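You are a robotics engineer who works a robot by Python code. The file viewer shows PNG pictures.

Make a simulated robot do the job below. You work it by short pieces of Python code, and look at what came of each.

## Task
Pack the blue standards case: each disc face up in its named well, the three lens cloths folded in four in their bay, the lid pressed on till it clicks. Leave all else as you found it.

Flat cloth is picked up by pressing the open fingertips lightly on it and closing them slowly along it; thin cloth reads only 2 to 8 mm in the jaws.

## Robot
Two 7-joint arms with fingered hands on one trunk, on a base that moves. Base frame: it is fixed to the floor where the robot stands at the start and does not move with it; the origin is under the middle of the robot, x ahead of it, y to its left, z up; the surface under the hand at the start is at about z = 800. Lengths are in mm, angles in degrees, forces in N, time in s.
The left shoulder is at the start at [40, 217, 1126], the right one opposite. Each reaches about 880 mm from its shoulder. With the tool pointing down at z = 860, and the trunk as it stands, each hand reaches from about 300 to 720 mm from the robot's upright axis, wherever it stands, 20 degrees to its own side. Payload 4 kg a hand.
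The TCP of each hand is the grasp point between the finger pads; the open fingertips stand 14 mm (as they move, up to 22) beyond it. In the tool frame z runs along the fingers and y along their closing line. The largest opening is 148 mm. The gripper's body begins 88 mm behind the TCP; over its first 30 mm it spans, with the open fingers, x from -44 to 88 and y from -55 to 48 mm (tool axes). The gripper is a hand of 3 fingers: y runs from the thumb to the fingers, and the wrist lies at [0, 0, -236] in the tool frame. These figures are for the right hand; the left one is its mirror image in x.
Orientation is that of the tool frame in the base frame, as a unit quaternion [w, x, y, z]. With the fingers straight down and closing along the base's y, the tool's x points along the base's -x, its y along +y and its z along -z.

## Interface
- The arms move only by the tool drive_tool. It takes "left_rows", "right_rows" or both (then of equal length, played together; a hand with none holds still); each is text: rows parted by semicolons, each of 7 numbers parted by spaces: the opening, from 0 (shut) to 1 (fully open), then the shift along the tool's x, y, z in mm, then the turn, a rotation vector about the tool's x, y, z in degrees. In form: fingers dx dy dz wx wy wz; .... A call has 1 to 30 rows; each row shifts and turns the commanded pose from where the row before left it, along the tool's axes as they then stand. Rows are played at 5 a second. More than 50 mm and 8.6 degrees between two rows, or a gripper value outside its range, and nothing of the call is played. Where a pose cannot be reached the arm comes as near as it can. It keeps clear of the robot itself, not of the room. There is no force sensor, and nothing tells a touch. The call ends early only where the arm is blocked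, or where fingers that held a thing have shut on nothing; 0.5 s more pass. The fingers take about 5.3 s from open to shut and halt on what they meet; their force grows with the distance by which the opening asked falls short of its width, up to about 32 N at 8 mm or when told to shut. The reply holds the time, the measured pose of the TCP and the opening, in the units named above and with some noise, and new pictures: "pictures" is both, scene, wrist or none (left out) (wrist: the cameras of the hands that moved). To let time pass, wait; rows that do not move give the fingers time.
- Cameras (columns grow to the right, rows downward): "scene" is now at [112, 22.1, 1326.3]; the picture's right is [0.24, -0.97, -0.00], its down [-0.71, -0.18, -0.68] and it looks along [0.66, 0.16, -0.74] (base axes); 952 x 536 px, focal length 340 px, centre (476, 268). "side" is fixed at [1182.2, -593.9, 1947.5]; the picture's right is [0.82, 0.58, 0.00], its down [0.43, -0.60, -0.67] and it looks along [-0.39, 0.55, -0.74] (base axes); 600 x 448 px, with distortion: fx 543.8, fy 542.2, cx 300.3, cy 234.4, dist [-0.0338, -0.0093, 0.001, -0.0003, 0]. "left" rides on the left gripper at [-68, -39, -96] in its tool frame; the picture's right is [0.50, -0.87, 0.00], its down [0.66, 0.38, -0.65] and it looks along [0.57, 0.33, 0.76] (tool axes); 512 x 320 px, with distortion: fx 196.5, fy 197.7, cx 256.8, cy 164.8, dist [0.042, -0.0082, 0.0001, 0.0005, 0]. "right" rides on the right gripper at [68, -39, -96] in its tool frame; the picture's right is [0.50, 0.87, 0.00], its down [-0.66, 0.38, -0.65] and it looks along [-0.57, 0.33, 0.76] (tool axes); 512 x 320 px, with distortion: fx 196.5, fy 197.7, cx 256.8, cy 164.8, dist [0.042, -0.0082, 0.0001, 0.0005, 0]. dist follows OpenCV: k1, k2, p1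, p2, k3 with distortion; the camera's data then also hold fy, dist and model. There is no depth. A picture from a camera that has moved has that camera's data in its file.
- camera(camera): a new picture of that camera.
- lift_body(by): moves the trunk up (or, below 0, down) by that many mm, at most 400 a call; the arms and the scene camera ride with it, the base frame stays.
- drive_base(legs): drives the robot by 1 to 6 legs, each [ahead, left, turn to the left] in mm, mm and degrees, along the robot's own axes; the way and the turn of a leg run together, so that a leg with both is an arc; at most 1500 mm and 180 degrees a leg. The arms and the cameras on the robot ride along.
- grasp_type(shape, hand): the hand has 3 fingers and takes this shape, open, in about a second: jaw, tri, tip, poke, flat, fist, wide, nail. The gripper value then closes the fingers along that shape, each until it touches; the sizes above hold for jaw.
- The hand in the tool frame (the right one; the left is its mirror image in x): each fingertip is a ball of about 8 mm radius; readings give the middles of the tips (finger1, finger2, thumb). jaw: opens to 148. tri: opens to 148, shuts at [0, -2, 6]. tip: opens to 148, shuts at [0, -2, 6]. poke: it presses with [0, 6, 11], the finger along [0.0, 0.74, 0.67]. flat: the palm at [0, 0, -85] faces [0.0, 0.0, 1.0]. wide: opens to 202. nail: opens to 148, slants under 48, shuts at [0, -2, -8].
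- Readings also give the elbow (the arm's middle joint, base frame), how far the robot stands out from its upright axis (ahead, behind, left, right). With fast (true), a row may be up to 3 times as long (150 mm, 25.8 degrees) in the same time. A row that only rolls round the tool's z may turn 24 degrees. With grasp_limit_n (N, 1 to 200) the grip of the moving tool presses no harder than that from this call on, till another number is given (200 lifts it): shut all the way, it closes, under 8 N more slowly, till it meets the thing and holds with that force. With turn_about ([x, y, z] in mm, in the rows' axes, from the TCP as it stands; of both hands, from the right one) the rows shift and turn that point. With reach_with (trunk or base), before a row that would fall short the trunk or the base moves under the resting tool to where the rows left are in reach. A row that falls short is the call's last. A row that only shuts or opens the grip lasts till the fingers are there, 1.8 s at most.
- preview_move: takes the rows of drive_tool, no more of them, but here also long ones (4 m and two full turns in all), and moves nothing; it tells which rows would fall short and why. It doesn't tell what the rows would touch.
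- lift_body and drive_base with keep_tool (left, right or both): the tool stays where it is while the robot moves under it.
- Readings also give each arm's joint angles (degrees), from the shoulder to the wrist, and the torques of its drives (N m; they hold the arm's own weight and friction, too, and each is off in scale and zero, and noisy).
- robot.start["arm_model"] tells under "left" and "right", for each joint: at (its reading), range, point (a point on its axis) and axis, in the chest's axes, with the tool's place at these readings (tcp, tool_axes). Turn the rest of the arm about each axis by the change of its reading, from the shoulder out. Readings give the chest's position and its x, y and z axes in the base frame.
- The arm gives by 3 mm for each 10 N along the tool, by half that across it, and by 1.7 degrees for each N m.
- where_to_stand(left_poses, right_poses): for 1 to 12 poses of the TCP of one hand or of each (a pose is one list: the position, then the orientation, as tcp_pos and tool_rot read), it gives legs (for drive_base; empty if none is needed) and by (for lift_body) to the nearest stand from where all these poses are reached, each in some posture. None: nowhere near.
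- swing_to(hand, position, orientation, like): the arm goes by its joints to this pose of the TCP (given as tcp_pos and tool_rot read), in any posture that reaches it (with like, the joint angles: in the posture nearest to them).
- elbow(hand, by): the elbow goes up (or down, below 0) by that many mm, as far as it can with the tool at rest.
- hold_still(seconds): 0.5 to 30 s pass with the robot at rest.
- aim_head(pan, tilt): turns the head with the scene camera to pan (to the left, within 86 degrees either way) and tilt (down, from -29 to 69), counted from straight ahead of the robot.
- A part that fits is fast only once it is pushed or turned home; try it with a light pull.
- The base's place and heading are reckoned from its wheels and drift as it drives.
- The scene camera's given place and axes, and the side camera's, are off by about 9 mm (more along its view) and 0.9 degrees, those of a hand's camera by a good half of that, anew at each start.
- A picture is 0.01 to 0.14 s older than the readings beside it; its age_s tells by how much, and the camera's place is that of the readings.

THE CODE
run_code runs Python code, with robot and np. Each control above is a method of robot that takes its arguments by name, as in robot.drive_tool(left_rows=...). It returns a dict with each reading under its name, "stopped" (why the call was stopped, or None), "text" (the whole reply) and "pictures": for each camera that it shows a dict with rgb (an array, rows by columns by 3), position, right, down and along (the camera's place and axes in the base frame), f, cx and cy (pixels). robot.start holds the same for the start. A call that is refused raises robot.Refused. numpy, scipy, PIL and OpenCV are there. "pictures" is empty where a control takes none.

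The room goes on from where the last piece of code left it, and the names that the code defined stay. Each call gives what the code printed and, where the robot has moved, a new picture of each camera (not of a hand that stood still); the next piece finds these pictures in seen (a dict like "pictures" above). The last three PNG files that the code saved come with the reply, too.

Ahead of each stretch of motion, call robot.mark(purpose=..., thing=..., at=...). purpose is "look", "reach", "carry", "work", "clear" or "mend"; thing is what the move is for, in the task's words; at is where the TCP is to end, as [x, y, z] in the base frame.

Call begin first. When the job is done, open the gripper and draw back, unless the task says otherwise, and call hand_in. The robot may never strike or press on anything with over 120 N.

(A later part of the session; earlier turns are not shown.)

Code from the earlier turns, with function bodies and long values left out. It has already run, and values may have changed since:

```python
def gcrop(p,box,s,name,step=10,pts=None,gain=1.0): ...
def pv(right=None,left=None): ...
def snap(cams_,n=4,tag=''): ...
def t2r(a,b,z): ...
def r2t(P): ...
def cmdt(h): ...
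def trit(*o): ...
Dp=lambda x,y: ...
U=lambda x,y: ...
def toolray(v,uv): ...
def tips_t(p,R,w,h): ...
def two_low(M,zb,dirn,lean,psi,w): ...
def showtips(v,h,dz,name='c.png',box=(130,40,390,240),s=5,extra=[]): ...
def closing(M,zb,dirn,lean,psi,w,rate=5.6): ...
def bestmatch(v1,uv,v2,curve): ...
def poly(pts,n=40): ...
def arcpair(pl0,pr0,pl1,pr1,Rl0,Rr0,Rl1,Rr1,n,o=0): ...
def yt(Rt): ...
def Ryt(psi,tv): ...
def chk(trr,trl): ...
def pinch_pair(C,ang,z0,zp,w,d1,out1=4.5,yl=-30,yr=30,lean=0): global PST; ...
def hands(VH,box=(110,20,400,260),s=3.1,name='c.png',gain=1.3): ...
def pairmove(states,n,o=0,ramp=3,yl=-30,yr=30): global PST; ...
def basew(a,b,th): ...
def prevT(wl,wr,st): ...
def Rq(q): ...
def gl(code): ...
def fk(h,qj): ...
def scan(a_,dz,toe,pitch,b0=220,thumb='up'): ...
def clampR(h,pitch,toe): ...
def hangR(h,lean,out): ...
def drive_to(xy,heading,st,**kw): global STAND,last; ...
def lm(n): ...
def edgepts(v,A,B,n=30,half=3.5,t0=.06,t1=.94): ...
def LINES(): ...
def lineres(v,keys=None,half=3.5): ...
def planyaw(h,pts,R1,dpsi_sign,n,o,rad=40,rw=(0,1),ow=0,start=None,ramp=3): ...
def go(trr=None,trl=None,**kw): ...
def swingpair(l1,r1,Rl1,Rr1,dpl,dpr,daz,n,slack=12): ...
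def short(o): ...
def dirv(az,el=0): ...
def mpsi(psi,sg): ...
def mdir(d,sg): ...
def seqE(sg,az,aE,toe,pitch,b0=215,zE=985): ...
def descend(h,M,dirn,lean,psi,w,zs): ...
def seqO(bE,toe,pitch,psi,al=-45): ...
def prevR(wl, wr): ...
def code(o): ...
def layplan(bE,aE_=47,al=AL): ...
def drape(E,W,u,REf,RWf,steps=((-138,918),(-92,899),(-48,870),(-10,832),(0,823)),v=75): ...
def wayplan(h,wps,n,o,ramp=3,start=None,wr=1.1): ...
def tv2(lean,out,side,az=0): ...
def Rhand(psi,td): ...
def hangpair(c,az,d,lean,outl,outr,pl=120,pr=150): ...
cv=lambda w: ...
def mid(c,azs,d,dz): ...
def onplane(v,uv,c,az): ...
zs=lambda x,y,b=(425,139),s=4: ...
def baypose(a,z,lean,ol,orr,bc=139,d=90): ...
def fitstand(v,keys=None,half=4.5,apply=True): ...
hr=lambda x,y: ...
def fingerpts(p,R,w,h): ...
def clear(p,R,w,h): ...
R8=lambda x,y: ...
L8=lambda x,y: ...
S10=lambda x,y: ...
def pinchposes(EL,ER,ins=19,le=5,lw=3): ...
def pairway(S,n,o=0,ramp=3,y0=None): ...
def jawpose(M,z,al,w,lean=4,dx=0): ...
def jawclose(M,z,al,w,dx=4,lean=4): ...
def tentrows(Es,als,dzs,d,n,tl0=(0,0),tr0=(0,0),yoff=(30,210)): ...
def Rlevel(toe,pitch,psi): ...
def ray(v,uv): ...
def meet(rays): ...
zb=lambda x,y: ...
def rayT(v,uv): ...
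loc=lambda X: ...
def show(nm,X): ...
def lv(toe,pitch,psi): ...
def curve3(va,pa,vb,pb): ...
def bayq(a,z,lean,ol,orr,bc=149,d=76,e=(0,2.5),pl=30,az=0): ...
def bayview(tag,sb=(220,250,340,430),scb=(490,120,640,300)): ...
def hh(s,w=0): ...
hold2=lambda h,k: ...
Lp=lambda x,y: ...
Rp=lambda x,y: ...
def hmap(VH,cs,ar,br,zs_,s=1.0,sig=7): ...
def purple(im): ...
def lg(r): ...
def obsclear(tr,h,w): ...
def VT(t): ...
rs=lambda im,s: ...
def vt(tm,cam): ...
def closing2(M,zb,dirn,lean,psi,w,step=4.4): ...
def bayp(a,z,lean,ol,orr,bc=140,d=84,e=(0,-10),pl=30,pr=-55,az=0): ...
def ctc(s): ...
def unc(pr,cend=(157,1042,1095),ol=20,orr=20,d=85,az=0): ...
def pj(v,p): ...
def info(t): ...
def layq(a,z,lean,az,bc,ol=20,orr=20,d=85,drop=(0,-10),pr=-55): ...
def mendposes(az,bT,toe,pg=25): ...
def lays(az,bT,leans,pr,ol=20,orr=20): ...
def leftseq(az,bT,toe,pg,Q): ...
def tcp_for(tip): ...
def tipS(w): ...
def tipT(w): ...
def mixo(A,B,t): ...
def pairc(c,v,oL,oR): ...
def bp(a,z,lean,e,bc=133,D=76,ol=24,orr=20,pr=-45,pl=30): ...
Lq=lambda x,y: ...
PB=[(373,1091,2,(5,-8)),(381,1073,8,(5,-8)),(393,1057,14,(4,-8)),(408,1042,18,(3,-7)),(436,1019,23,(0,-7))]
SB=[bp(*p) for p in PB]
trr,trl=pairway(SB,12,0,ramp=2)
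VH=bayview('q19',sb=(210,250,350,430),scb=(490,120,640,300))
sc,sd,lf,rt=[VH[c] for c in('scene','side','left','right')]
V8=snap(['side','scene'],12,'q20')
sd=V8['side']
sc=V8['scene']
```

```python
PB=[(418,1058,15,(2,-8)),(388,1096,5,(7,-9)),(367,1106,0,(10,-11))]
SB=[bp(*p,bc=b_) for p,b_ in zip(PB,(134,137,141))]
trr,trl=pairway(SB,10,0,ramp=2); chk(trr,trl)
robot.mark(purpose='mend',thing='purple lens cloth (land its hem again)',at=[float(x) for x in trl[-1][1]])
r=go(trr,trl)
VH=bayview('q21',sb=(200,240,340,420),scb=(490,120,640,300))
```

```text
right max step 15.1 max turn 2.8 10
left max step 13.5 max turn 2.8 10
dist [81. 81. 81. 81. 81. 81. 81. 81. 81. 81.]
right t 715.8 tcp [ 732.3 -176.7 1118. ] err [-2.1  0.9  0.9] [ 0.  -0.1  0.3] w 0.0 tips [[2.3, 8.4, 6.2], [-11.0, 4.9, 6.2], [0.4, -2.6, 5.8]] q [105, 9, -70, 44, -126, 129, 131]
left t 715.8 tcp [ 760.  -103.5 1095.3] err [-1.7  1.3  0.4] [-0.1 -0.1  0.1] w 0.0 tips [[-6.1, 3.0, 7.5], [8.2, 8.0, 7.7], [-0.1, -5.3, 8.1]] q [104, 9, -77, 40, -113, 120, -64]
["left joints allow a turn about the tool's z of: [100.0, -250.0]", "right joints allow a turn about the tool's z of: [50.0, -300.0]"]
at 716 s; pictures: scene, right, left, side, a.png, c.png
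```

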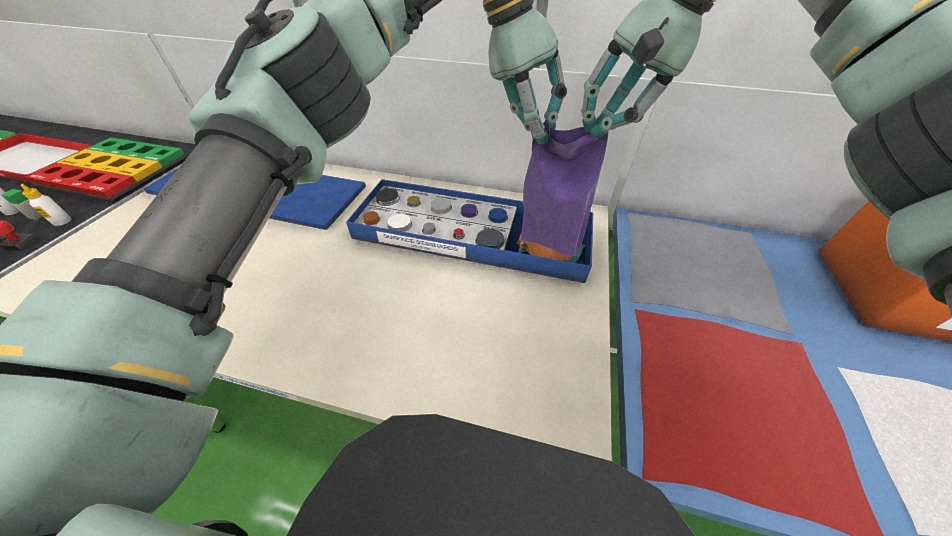

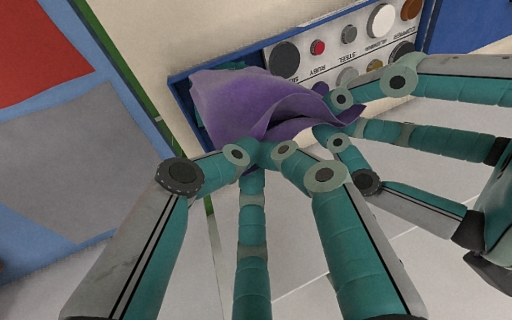

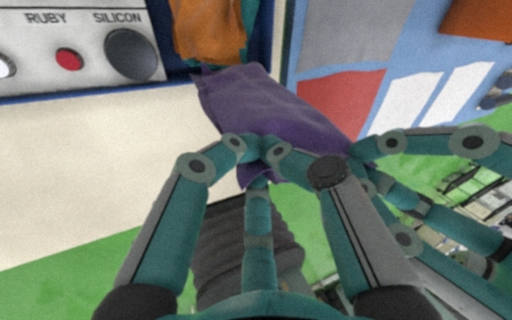

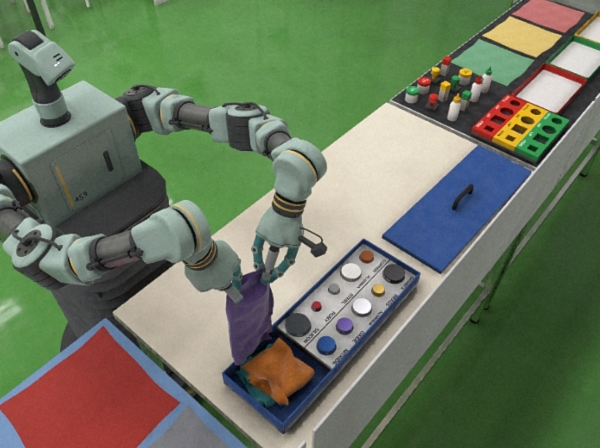

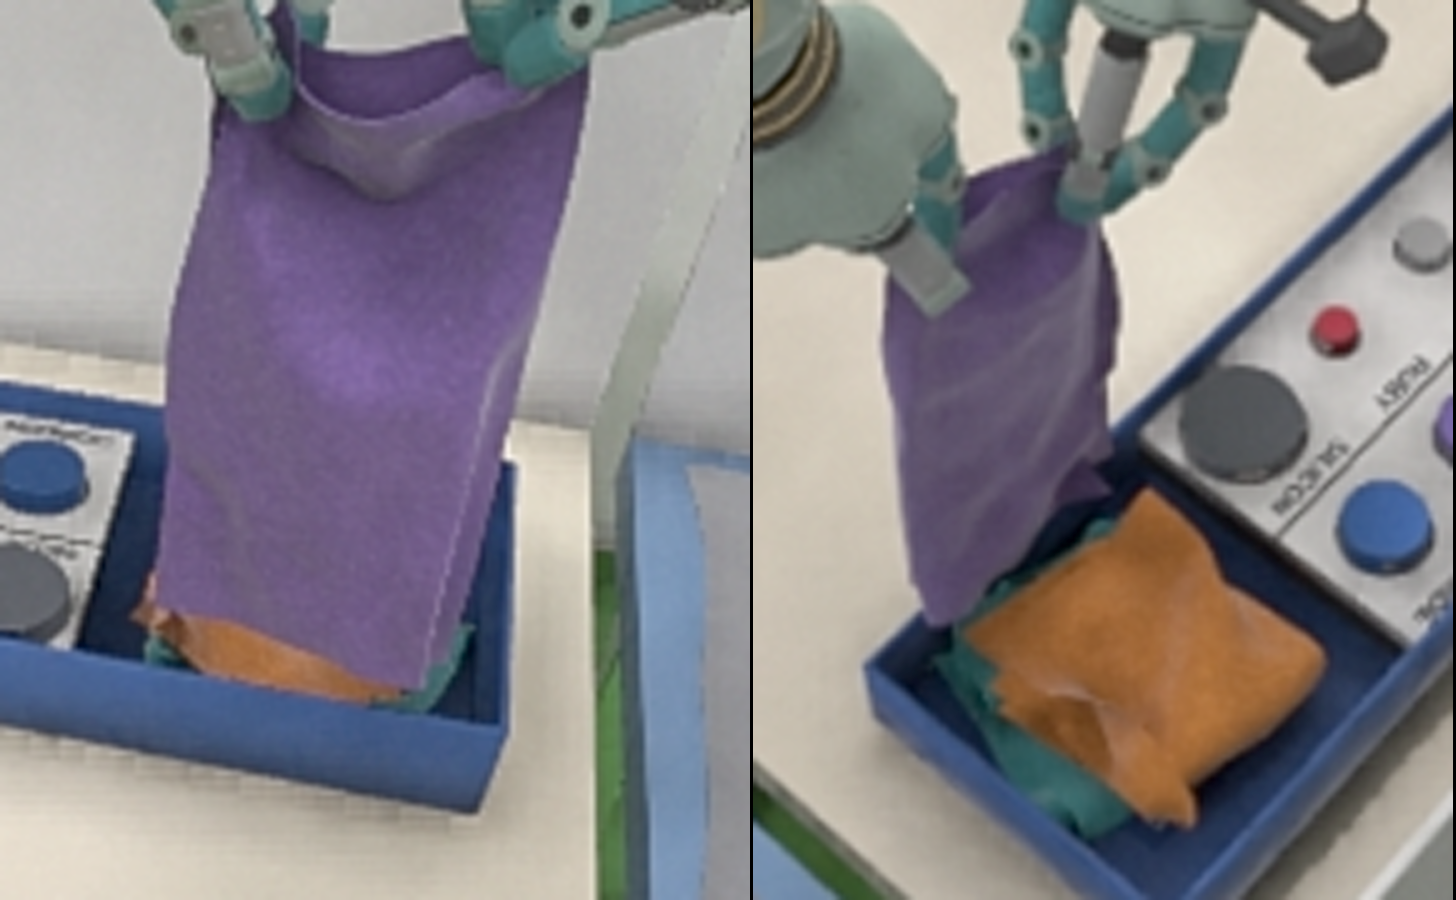

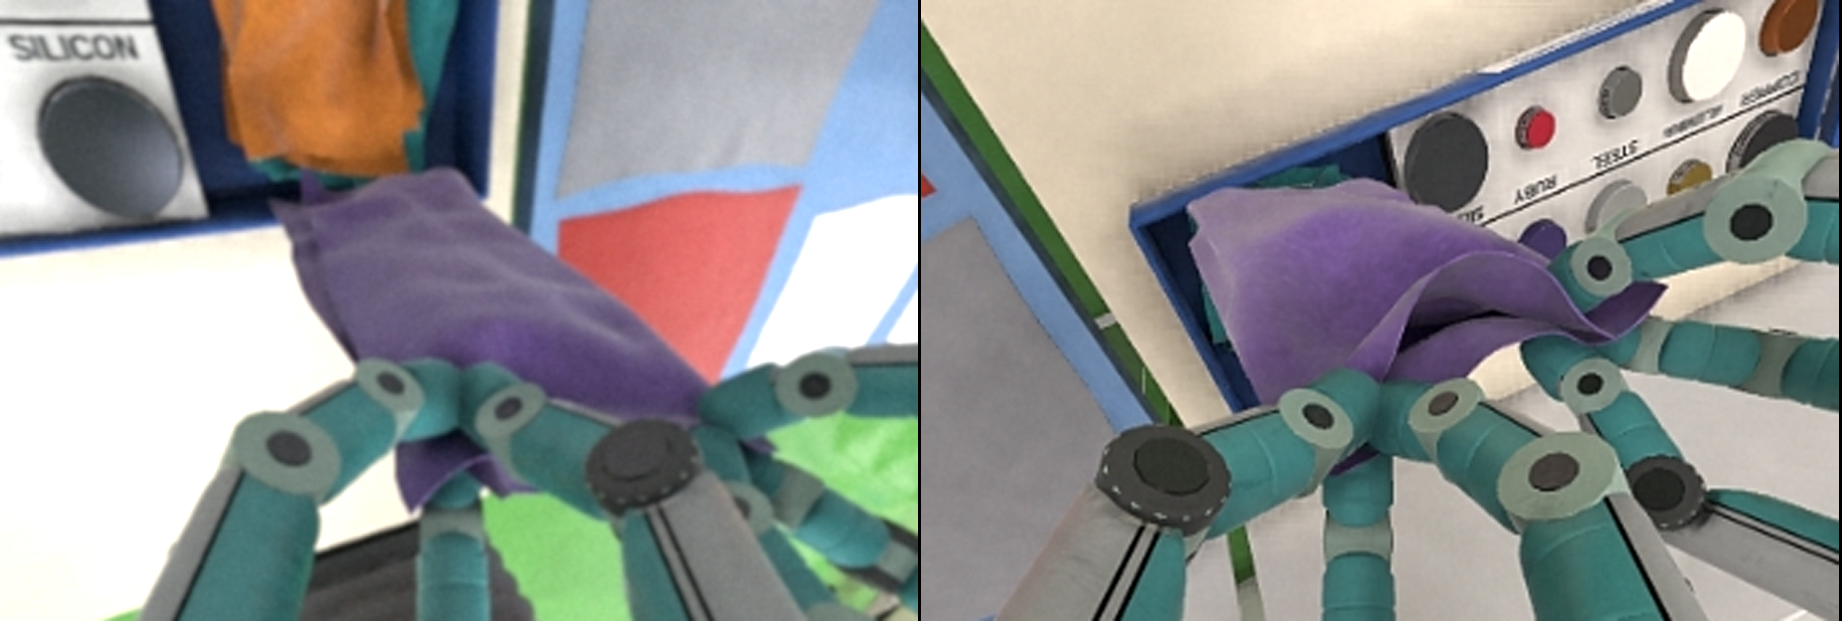

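```python
sc,sd,lf,rt=[VH[c] for c in('scene','side','left','right')]
Rq_=lambda x,y:(90+(x-921)/2.7,y/2.7)
print('near',trit((sc,(490+157/5,120+608/5)),(lf,Lq(268,201))))
print('far',trit((sd,(200+(1112-753)/5,240+492/5)),(lf,Lq(300,170))))
print('fold',trit((sc,(490+425/5,120+688/5)),(lf,Lq(440,168))),trit((sc,(490+425/5,120+688/5)),(sd,(200+(935-753)/5,240+627/5))),trit((rt,Rq_(1188,205)),(sd,(200+(935-753)/5,240+627/5))))
print('orange FR corner',trit((sd,(200+(966-753)/5,240+635/5)),(lf,Lq(410,168))))
print('teal front',trit((sd,(200+(933-753)/5,240+663/5)),(lf,Lq(424,170))))
print(cmdt('left'),cmdt('right'))
```

```text
near (array([366.6, 189.2, 867.3]), np.float64(0.8))
far (array([384.2, 173.1, 878.5]), np.float64(1.3))
fold (array([368.9,  80. , 847.6]), np.float64(0.7)) (array([362.8,  81. , 854.4]), np.float64(0.5)) (array([355.3,  86.5, 838. ]), np.float64(0.7))
orange FR corner (array([366.6,  95.6, 832.2]), np.float64(0.0))
teal front (array([360.3,  80.5, 818.7]), np.float64(0.5))
[ 377.   178.8 1094.9] [ 357.   103.6 1117.1]
at 716 s; pictures: none, as the robot has not moved
```

```python
def bq(R_,L_,lean,bc): return bp((R_[0]+L_[0])/2,(R_[1]+L_[1])/2,lean,((L_[0]-R_[0])/2,(L_[1]-R_[1])/2),bc=bc)
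SB=[bq((363,1098),(383,1076),0,149),bq((393,1090),(385,1063),5,150),bq((412,1074),(408,1054),12,146),bq((430,1054),(426,1038),18,141)]
print([hh(s) for s in SB])
trr,trl=pairway(SB,13,0,ramp=2); chk(trr,trl)
robot.mark(purpose='work',thing='purple lens cloth (lay and fold it in its bay)',at=[float(x) for x in t2r(404,175,888)])
r=go(trr,trl)
VH=bayview('q22',sb=(210,250,350,430),scb=(490,120,640,300))
```

```text
[40.7, 25.6, 28.2, 28.2]
right max step 10.4 max turn 2.6 13
left max step 10.4 max turn 2.6 13
dist [81. 81. 81. 80. 80. 81. 81. 81. 81. 81. 81. 81. 81.]
right t 719.2 tcp [ 802.4 -185.7 1054.5] err [-2.3  1.   0.8] [-0.1 -0.2 -0. ] w 0.0 tips [[2.0, 7.2, 7.2], [-11.0, 4.9, 6.2], [0.4, -2.6, 5.8]] q [94, 12, -64, 57, -133, 106, 145]
left t 719.2 tcp [ 806.1 -106.3 1037.9] err [-2.4  1.   0.3] [-0.   0.  -0.1] w 0.0 tips [[-6.1, 3.0, 7.5], [8.2, 8.0, 7.7], [-0.1, -5.3, 8.1]] q [93, 17, -68, 62, -124, 98, -46]
["left joints allow a turn about the tool's z of: [130.0, -230.0]", "right joints allow a turn about the tool's z of: [40.0, -320.0]"]
at 719 s; pictures: scene, right, left, side, a.png, c.png
```

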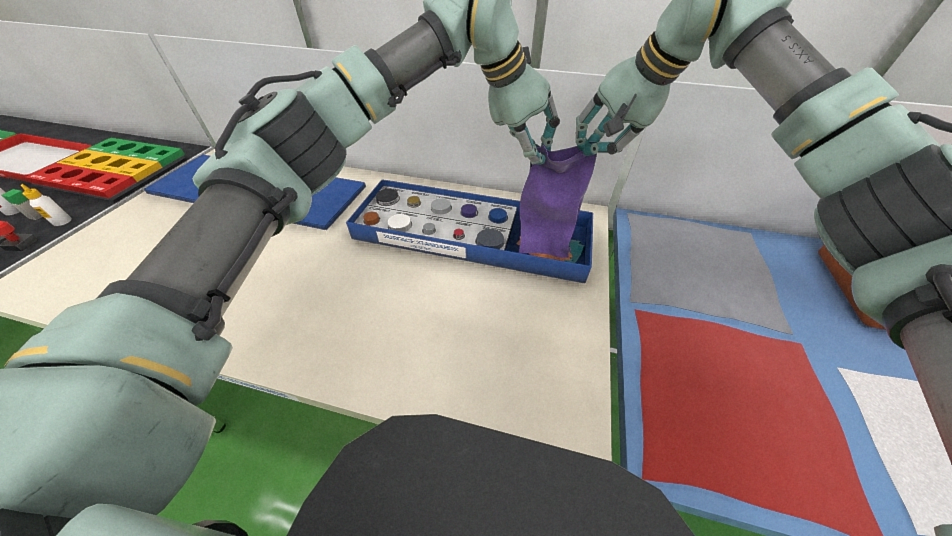

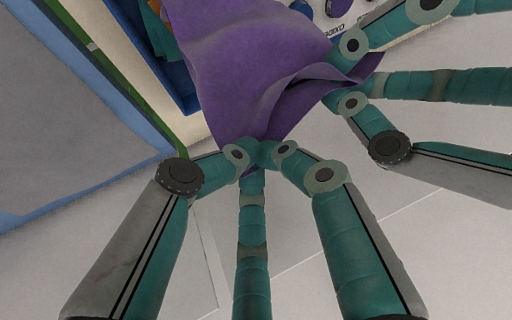

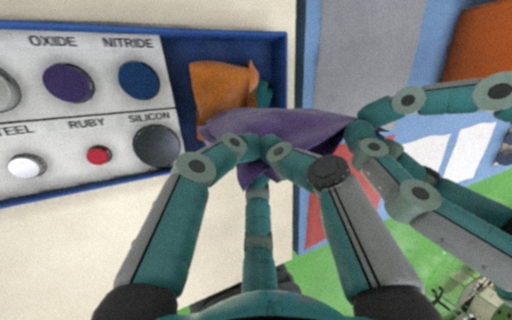

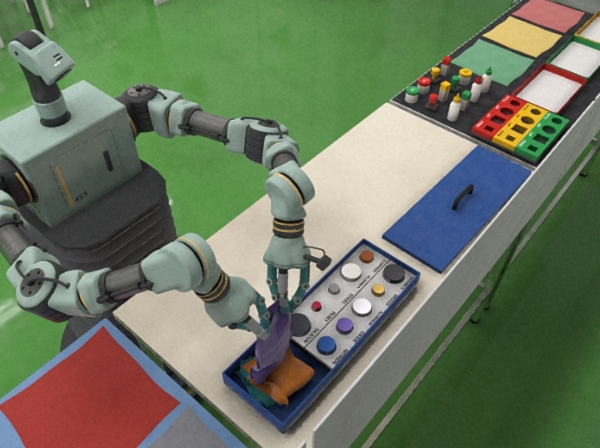

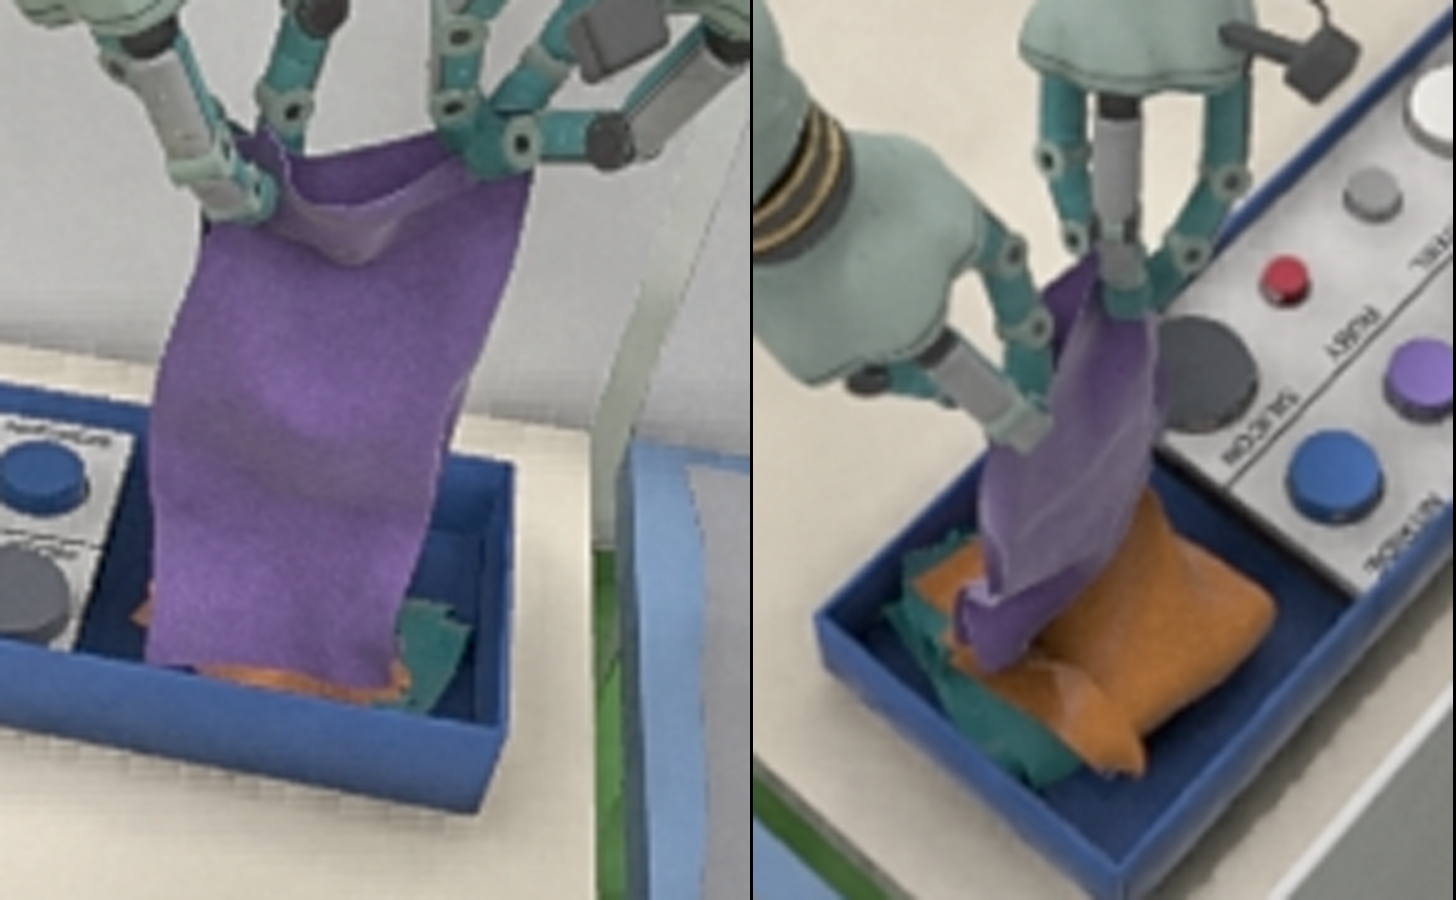

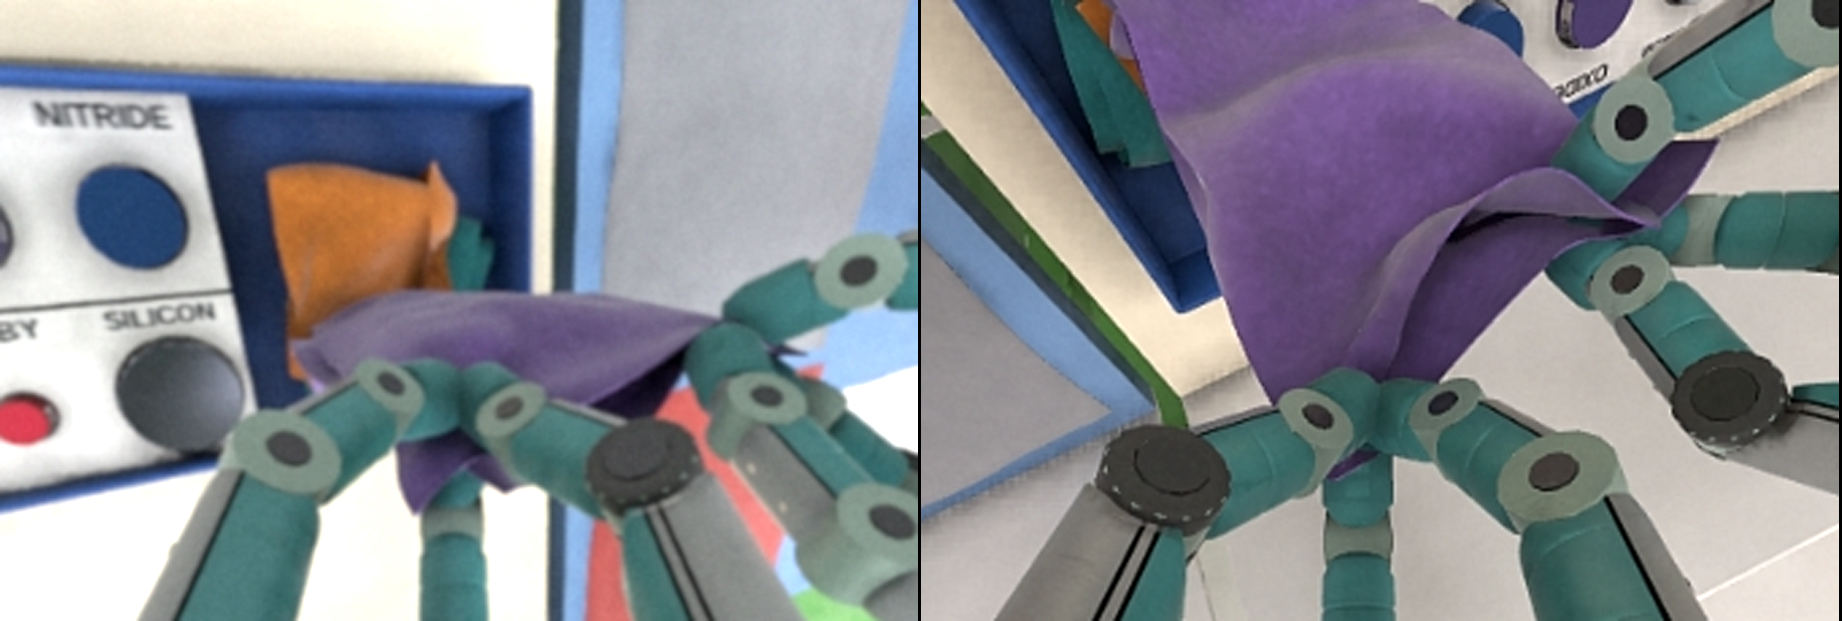

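```python
V8=snap(['side','scene','right'],12,'q23'); sd=V8['side']; sc=V8['scene']; rt=V8['right']
gcrop(sd,(228,335,300,405),13,'a.png',step=5,gain=1.5)
gcrop(sc,(510,200,595,275),11,'b.png',step=5,gain=1.5)
gcrop(rt,(130,0,230,90),9,'c.png',step=5,gain=1.5)
for b in(90,100):
    for a,z in((385,830),(400,830),(415,830),(400,860),(410,880),(420,900)): print((a,b,z),pj(sd,(a,b,z)),pj(sc,(a,b,z)),pj(rt,(a,b,z)))
```

```text
(385, 90, 830) [246.8 374.1] [568.  257.8] [144.8 -16.7]
(400, 90, 830) [251.7 378.1] [568.5 252.9] [154.5   1.5]
(415, 90, 830) [256.6 382.2] [569.  248.2] [163.   17.7]
(400, 90, 860) [250.8 371.7] [571.6 242.3] [158.7  11.2]
(410, 90, 880) [253.6 370.1] [574.  231.6] [168.1  30.2]
(420, 90, 900) [256.5 368.4] [576.5 220.7] [177.7  49.3]
(385, 100, 830) [249.9 371. ] [563.1 257. ] [153.9 -20.6]
(400, 100, 830) [254.8 375. ] [563.7 252.1] [163.   -2.1]
(415, 100, 830) [259.7 379.1] [564.2 247.3] [171.   14.2]
(400, 100, 860) [254.  368.6] [566.6 241.4] [167.9   7.2]
(410, 100, 880) [256.8 366.9] [568.9 230.8] [177.4  26.1]
(420, 100, 900) [259.8 365.2] [571.3 219.9] [186.9  45.2]
at 719 s; pictures: a.png, b.png, c.png
```

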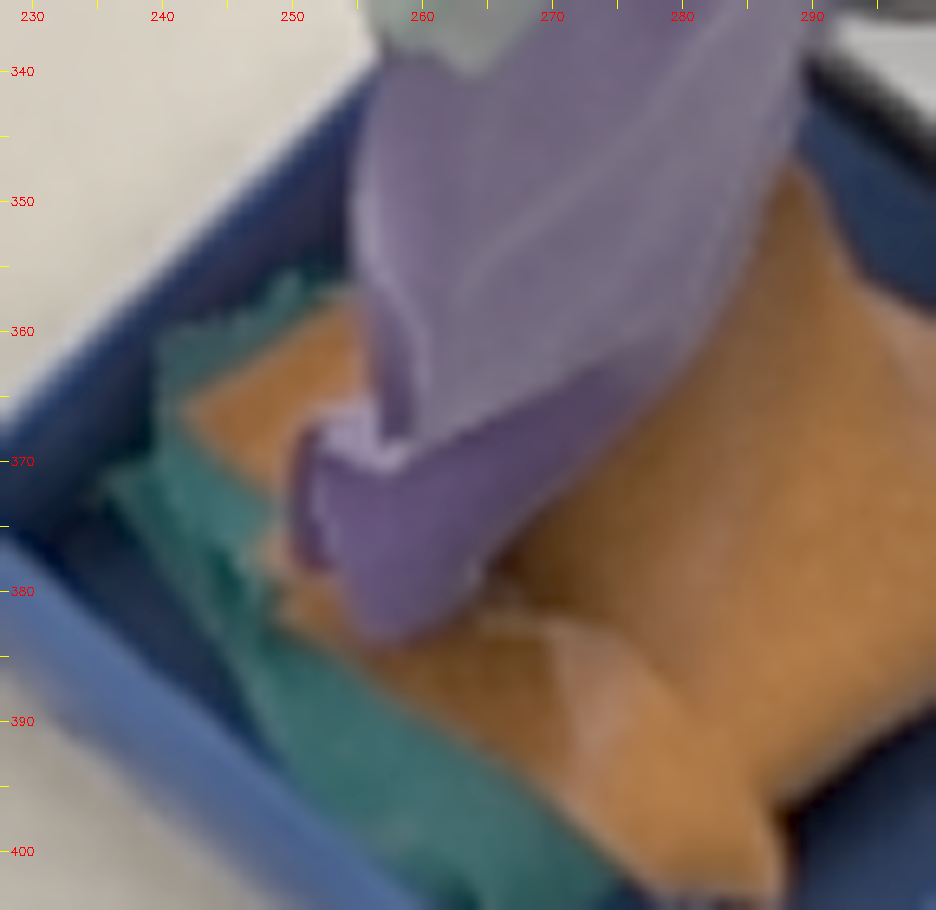

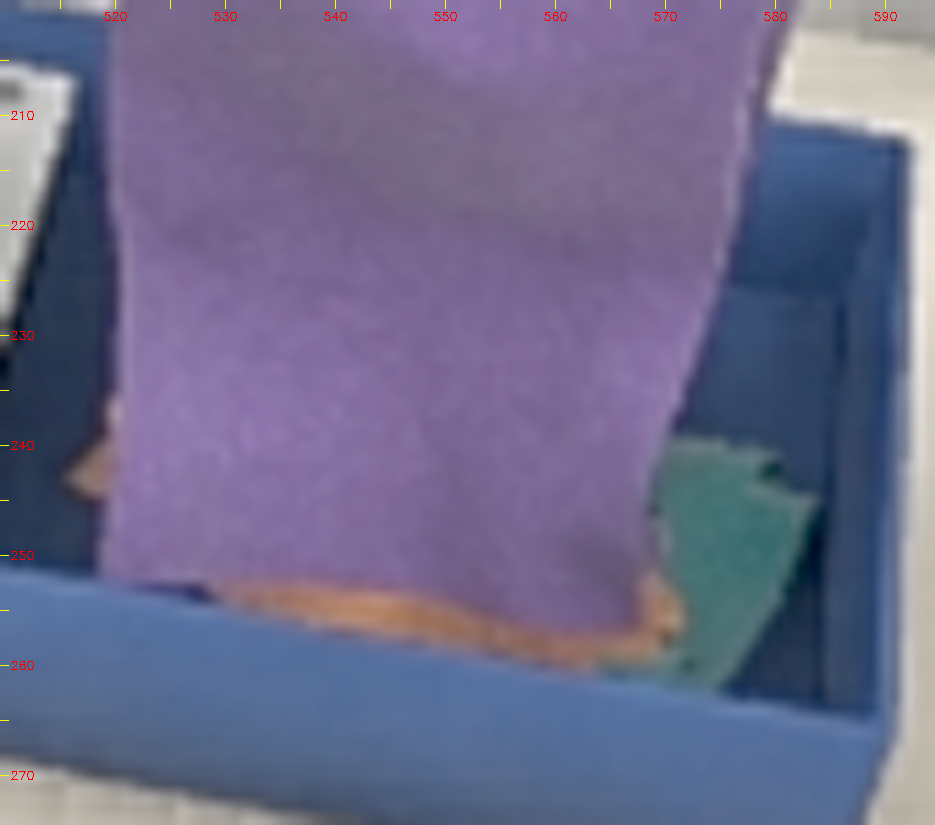

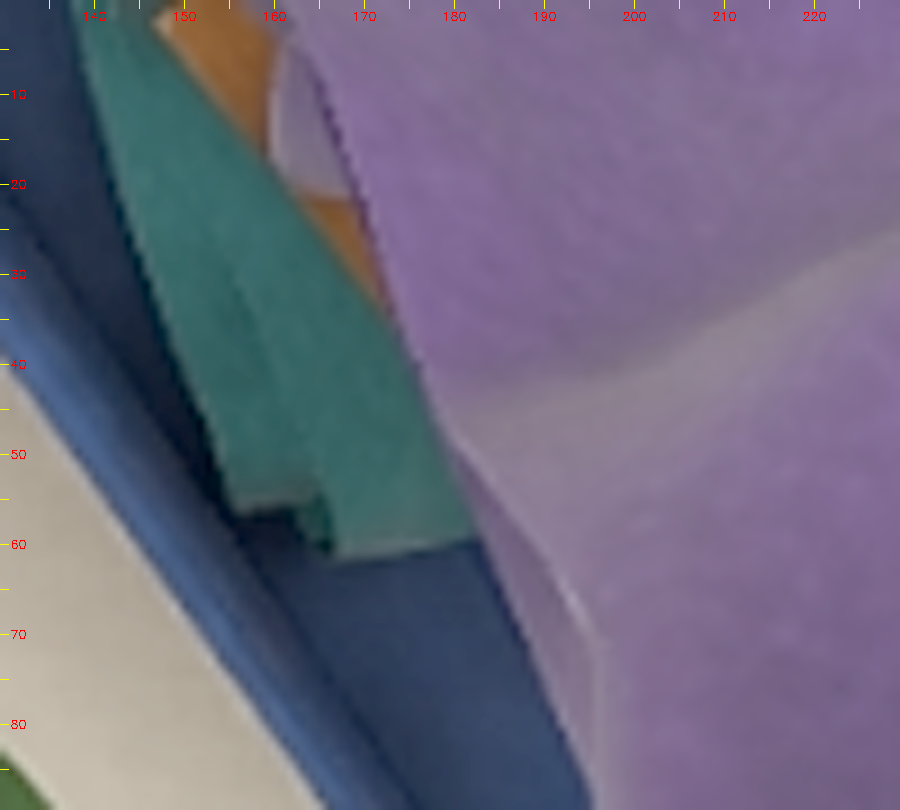

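```python
S1=[bq((408,1092),(408,1076),9,140),bq((372,1122),(376,1106),2,140),bq((338,1126),(344,1110),0,140),bq((322,1108),(326,1092),0,140),bq((324,1084),(326,1067),0,140)]
S2=[bq((350,1078),(350,1061),3,140),bq((385,1073),(383,1056),8,140),bq((420,1067),(417,1050),15,140),bq((440,1063),(436,1046),19,140)]
trr,trl=pairway(S1+S2,27,0,ramp=2); chk(trr,trl); print(pv(trr,trl))
print(np.round([r2t(t[1]) for t in trr]))
```

```text
right max step 14.0 max turn 2.4 27
left max step 13.4 max turn 2.4 27
dist [81. 81. 81. 81. 81. 81. 81. 81. 81. 81. 81. 81. 81. 81. 81. 81. 81. 81. 81. 81. 81. 81. 81. 81. 81. 81. 81.]
every row is in reach
[[ 426.  101. 1058.]
 [ 423.  101. 1067.]
 [ 417.  101. 1077.]
 [ 411.  101. 1086.]
 [ 405.  100. 1095.]
 [ 397.  100. 1104.]
 [ 388.  100. 1113.]
 [ 379.  101. 1119.]
 [ 369.  101. 1123.]
 [ 357.  101. 1125.]
 [ 345.  101. 1126.]
 [ 335.  101. 1125.]
 [ 326.  101. 1117.]
 [ 322.  101. 1107.]
 [ 323.  101. 1094.]
 [ 324.  101. 1084.]
 [ 332.  101. 1081.]
 [ 346.  101. 1079.]
 [ 357.  101. 1077.]
 [ 369.  101. 1075.]
 [ 380.  101. 1074.]
 [ 391.  101. 1072.]
 [ 402.  101. 1070.]
 [ 413.  101. 1068.]
 [ 424.  101. 1066.]
 [ 433.  101. 1064.]
 [ 438.  101. 1063.]]
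at 719 s; pictures: scene, side
```

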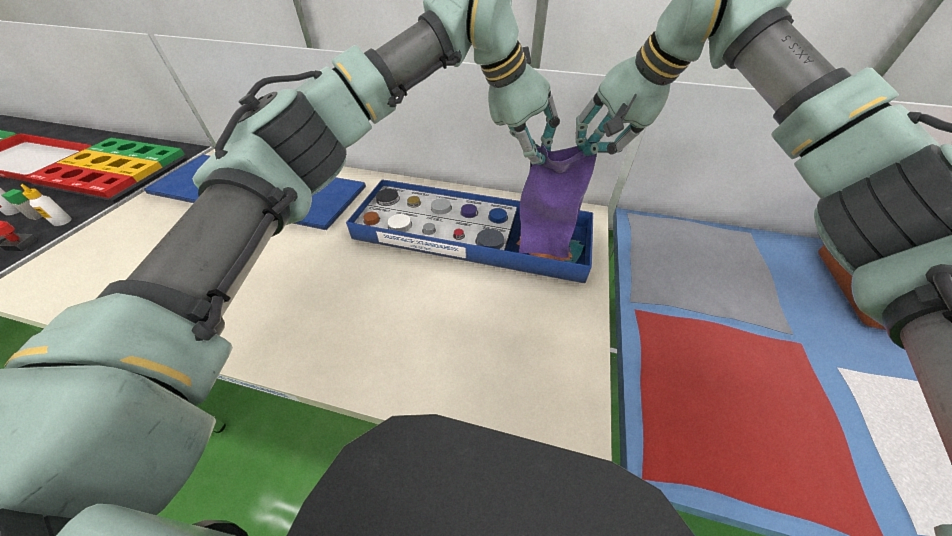

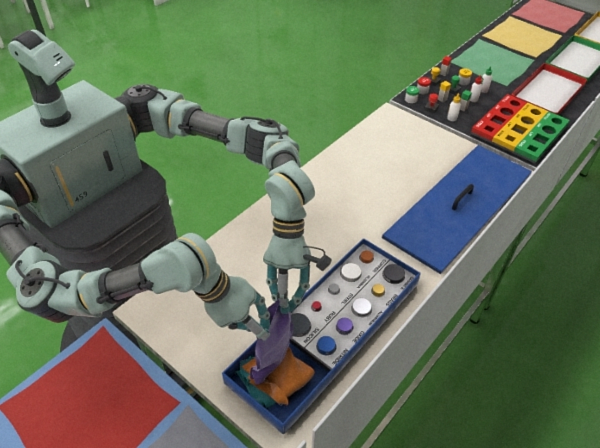

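```python
S1=[bq((408,1092),(408,1076),9,140),bq((372,1122),(376,1106),2,140),bq((332,1127),(338,1111),0,140),bq((312,1110),(316,1094),0,140),bq((318,1085),(320,1068),0,140)]
S2=[bq((350,1078),(350,1061),3,140),bq((385,1073),(383,1056),8,140),bq((415,1068),(412,1051),14,140),bq((432,1065),(428,1048),18,140)]
trr,trl=pairway(S1+S2,28,0,ramp=2); chk(trr,trl)
robot.mark(purpose='mend',thing='purple lens cloth (draw its hem in over the rim)',at=[float(x) for x in trl[-1][1]])
r=go(trr,trl)
VH=bayview('q24',sb=(200,250,340,430),scb=(490,120,640,300))
```

```text
right max step 12.8 max turn 2.4 28
left max step 13.5 max turn 2.4 28
dist [81. 81. 81. 81. 81. 81. 81. 81. 81. 81. 81. 81. 81. 81. 81. 81. 81. 81. 81. 81. 81. 81. 81. 81. 81. 81. 81. 81.]
right t 725.2 tcp [ 804.6 -186.8 1065. ] err [-2.   1.   0.3] [-0.  -0.2  0.1] w 0.0 tips [[1.9, 7.7, 6.1], [-11.0, 4.9, 6.2], [0.4, -2.6, 5.8]] q [95, 12, -63, 55, -135, 107, 143]
left t 725.2 tcp [ 808.  -107.6 1047.5] err [-2.4  1.  -0.1] [0.  0.1 0.1] w 0.0 tips [[-6.1, 3.0, 7.5], [8.2, 8.0, 7.7], [-0.1, -5.3, 8.1]] q [94, 16, -68, 60, -124, 99, -47]
["left joints allow a turn about the tool's z of: [130.0, -230.0]", "right joints allow a turn about the tool's z of: [40.0, -320.0]"]
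at 725 s; pictures: scene, right, left, side, a.png, c.png
```

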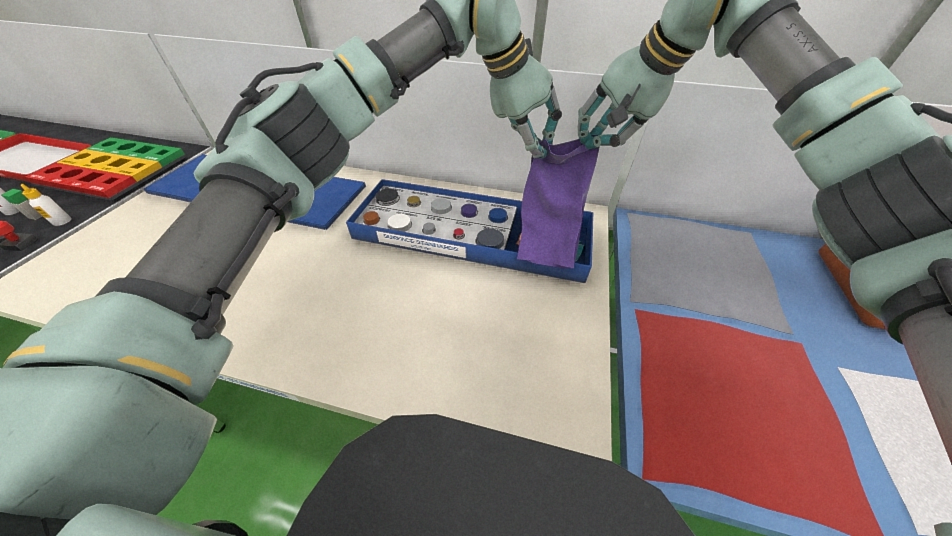

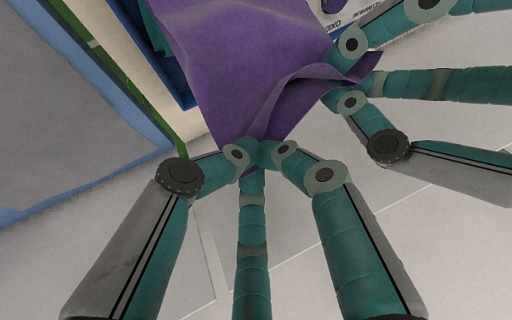

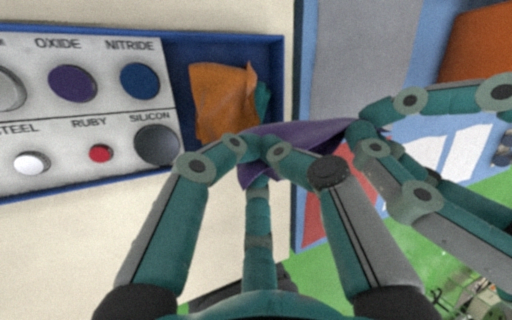

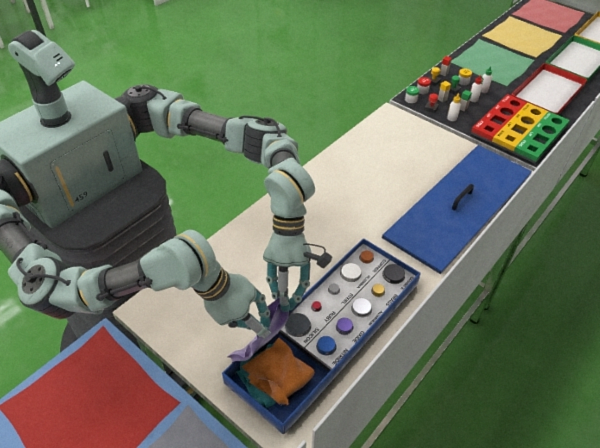

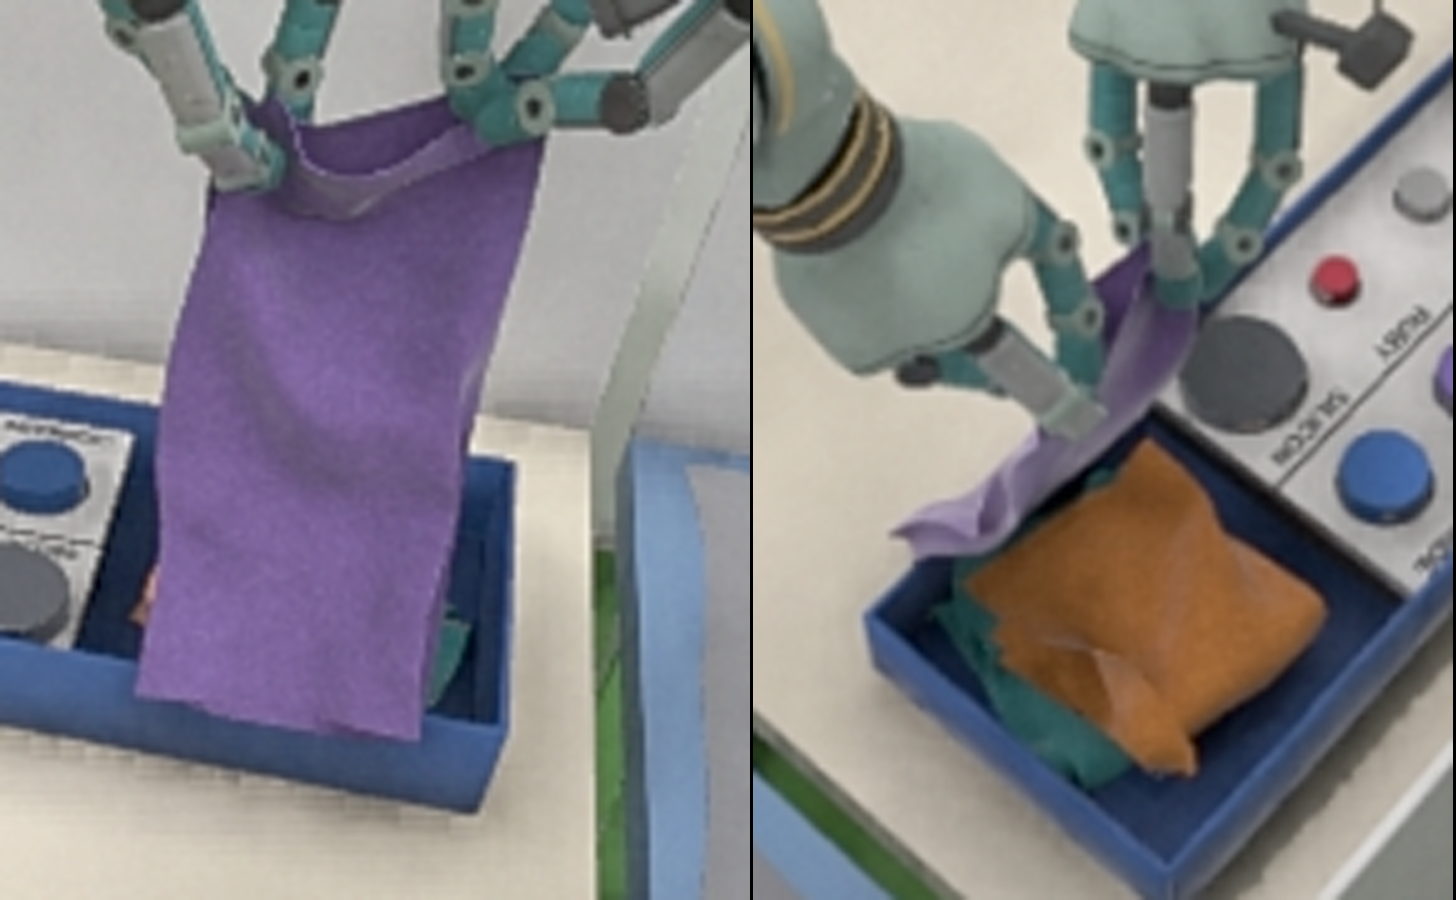

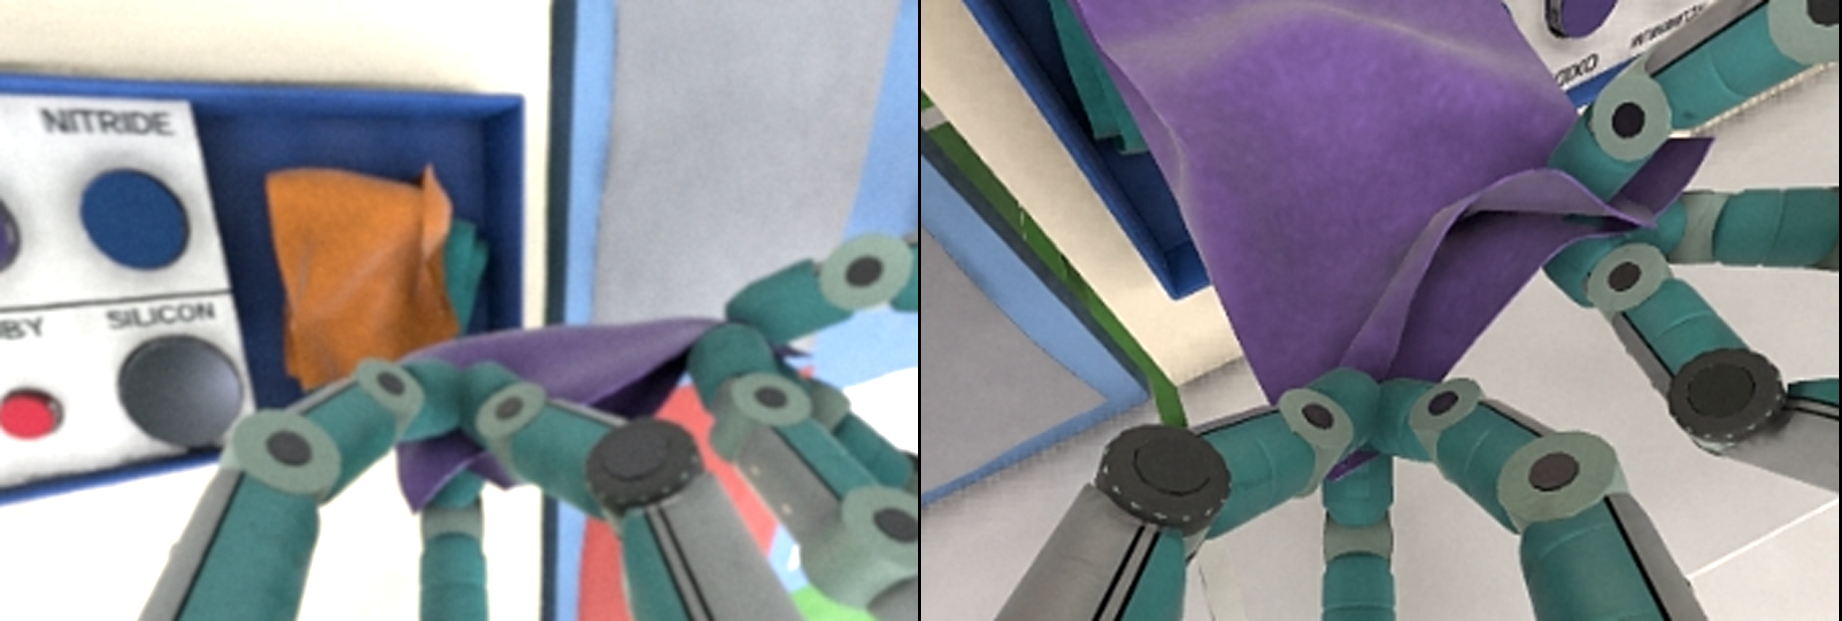

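```python
S2=[bq((448,1058),(448,1042),22,140),bq((468,1055),(470,1040),26,139)]
trr,trl=pairway(S2,6,0,ramp=2); chk(trr,trl)
robot.mark(purpose='work',thing='purple lens cloth (lay and fold it in its bay)',at=[float(x) for x in t2r(404,175,888)])
r=go(trr,trl)
VH=bayview('q25',sb=(200,250,340,430),scb=(490,120,640,300))
```

```text
right max step 8.5 max turn 1.8 6
left max step 9.5 max turn 1.8 6
dist [81. 81. 81. 81. 81. 81.]
right t 726.9 tcp [ 839.  -191.8 1054.4] err [-2.4  0.6  0. ] [ 0.1 -0.3 -0.1] w 0.0 tips [[1.9, 7.7, 6.1], [-11.0, 4.9, 6.2], [0.4, -2.6, 5.8]] q [92, 11, -61, 55, -138, 98, 146]
left t 726.9 tcp [ 848.9 -112.4 1038.8] err [-2.4  1.1 -0.4] [ 0.1 -0.1 -0.3] w 0.0 tips [[-6.1, 3.0, 7.5], [8.2, 8.0, 7.7], [-0.1, -5.3, 8.1]] q [92, 14, -66, 56, -127, 90, -47]
["left joints allow a turn about the tool's z of: [130.0, -230.0]", "right joints allow a turn about the tool's z of: [40.0, -320.0]"]
at 727 s; pictures: scene, right, left, side, a.png, c.png
```

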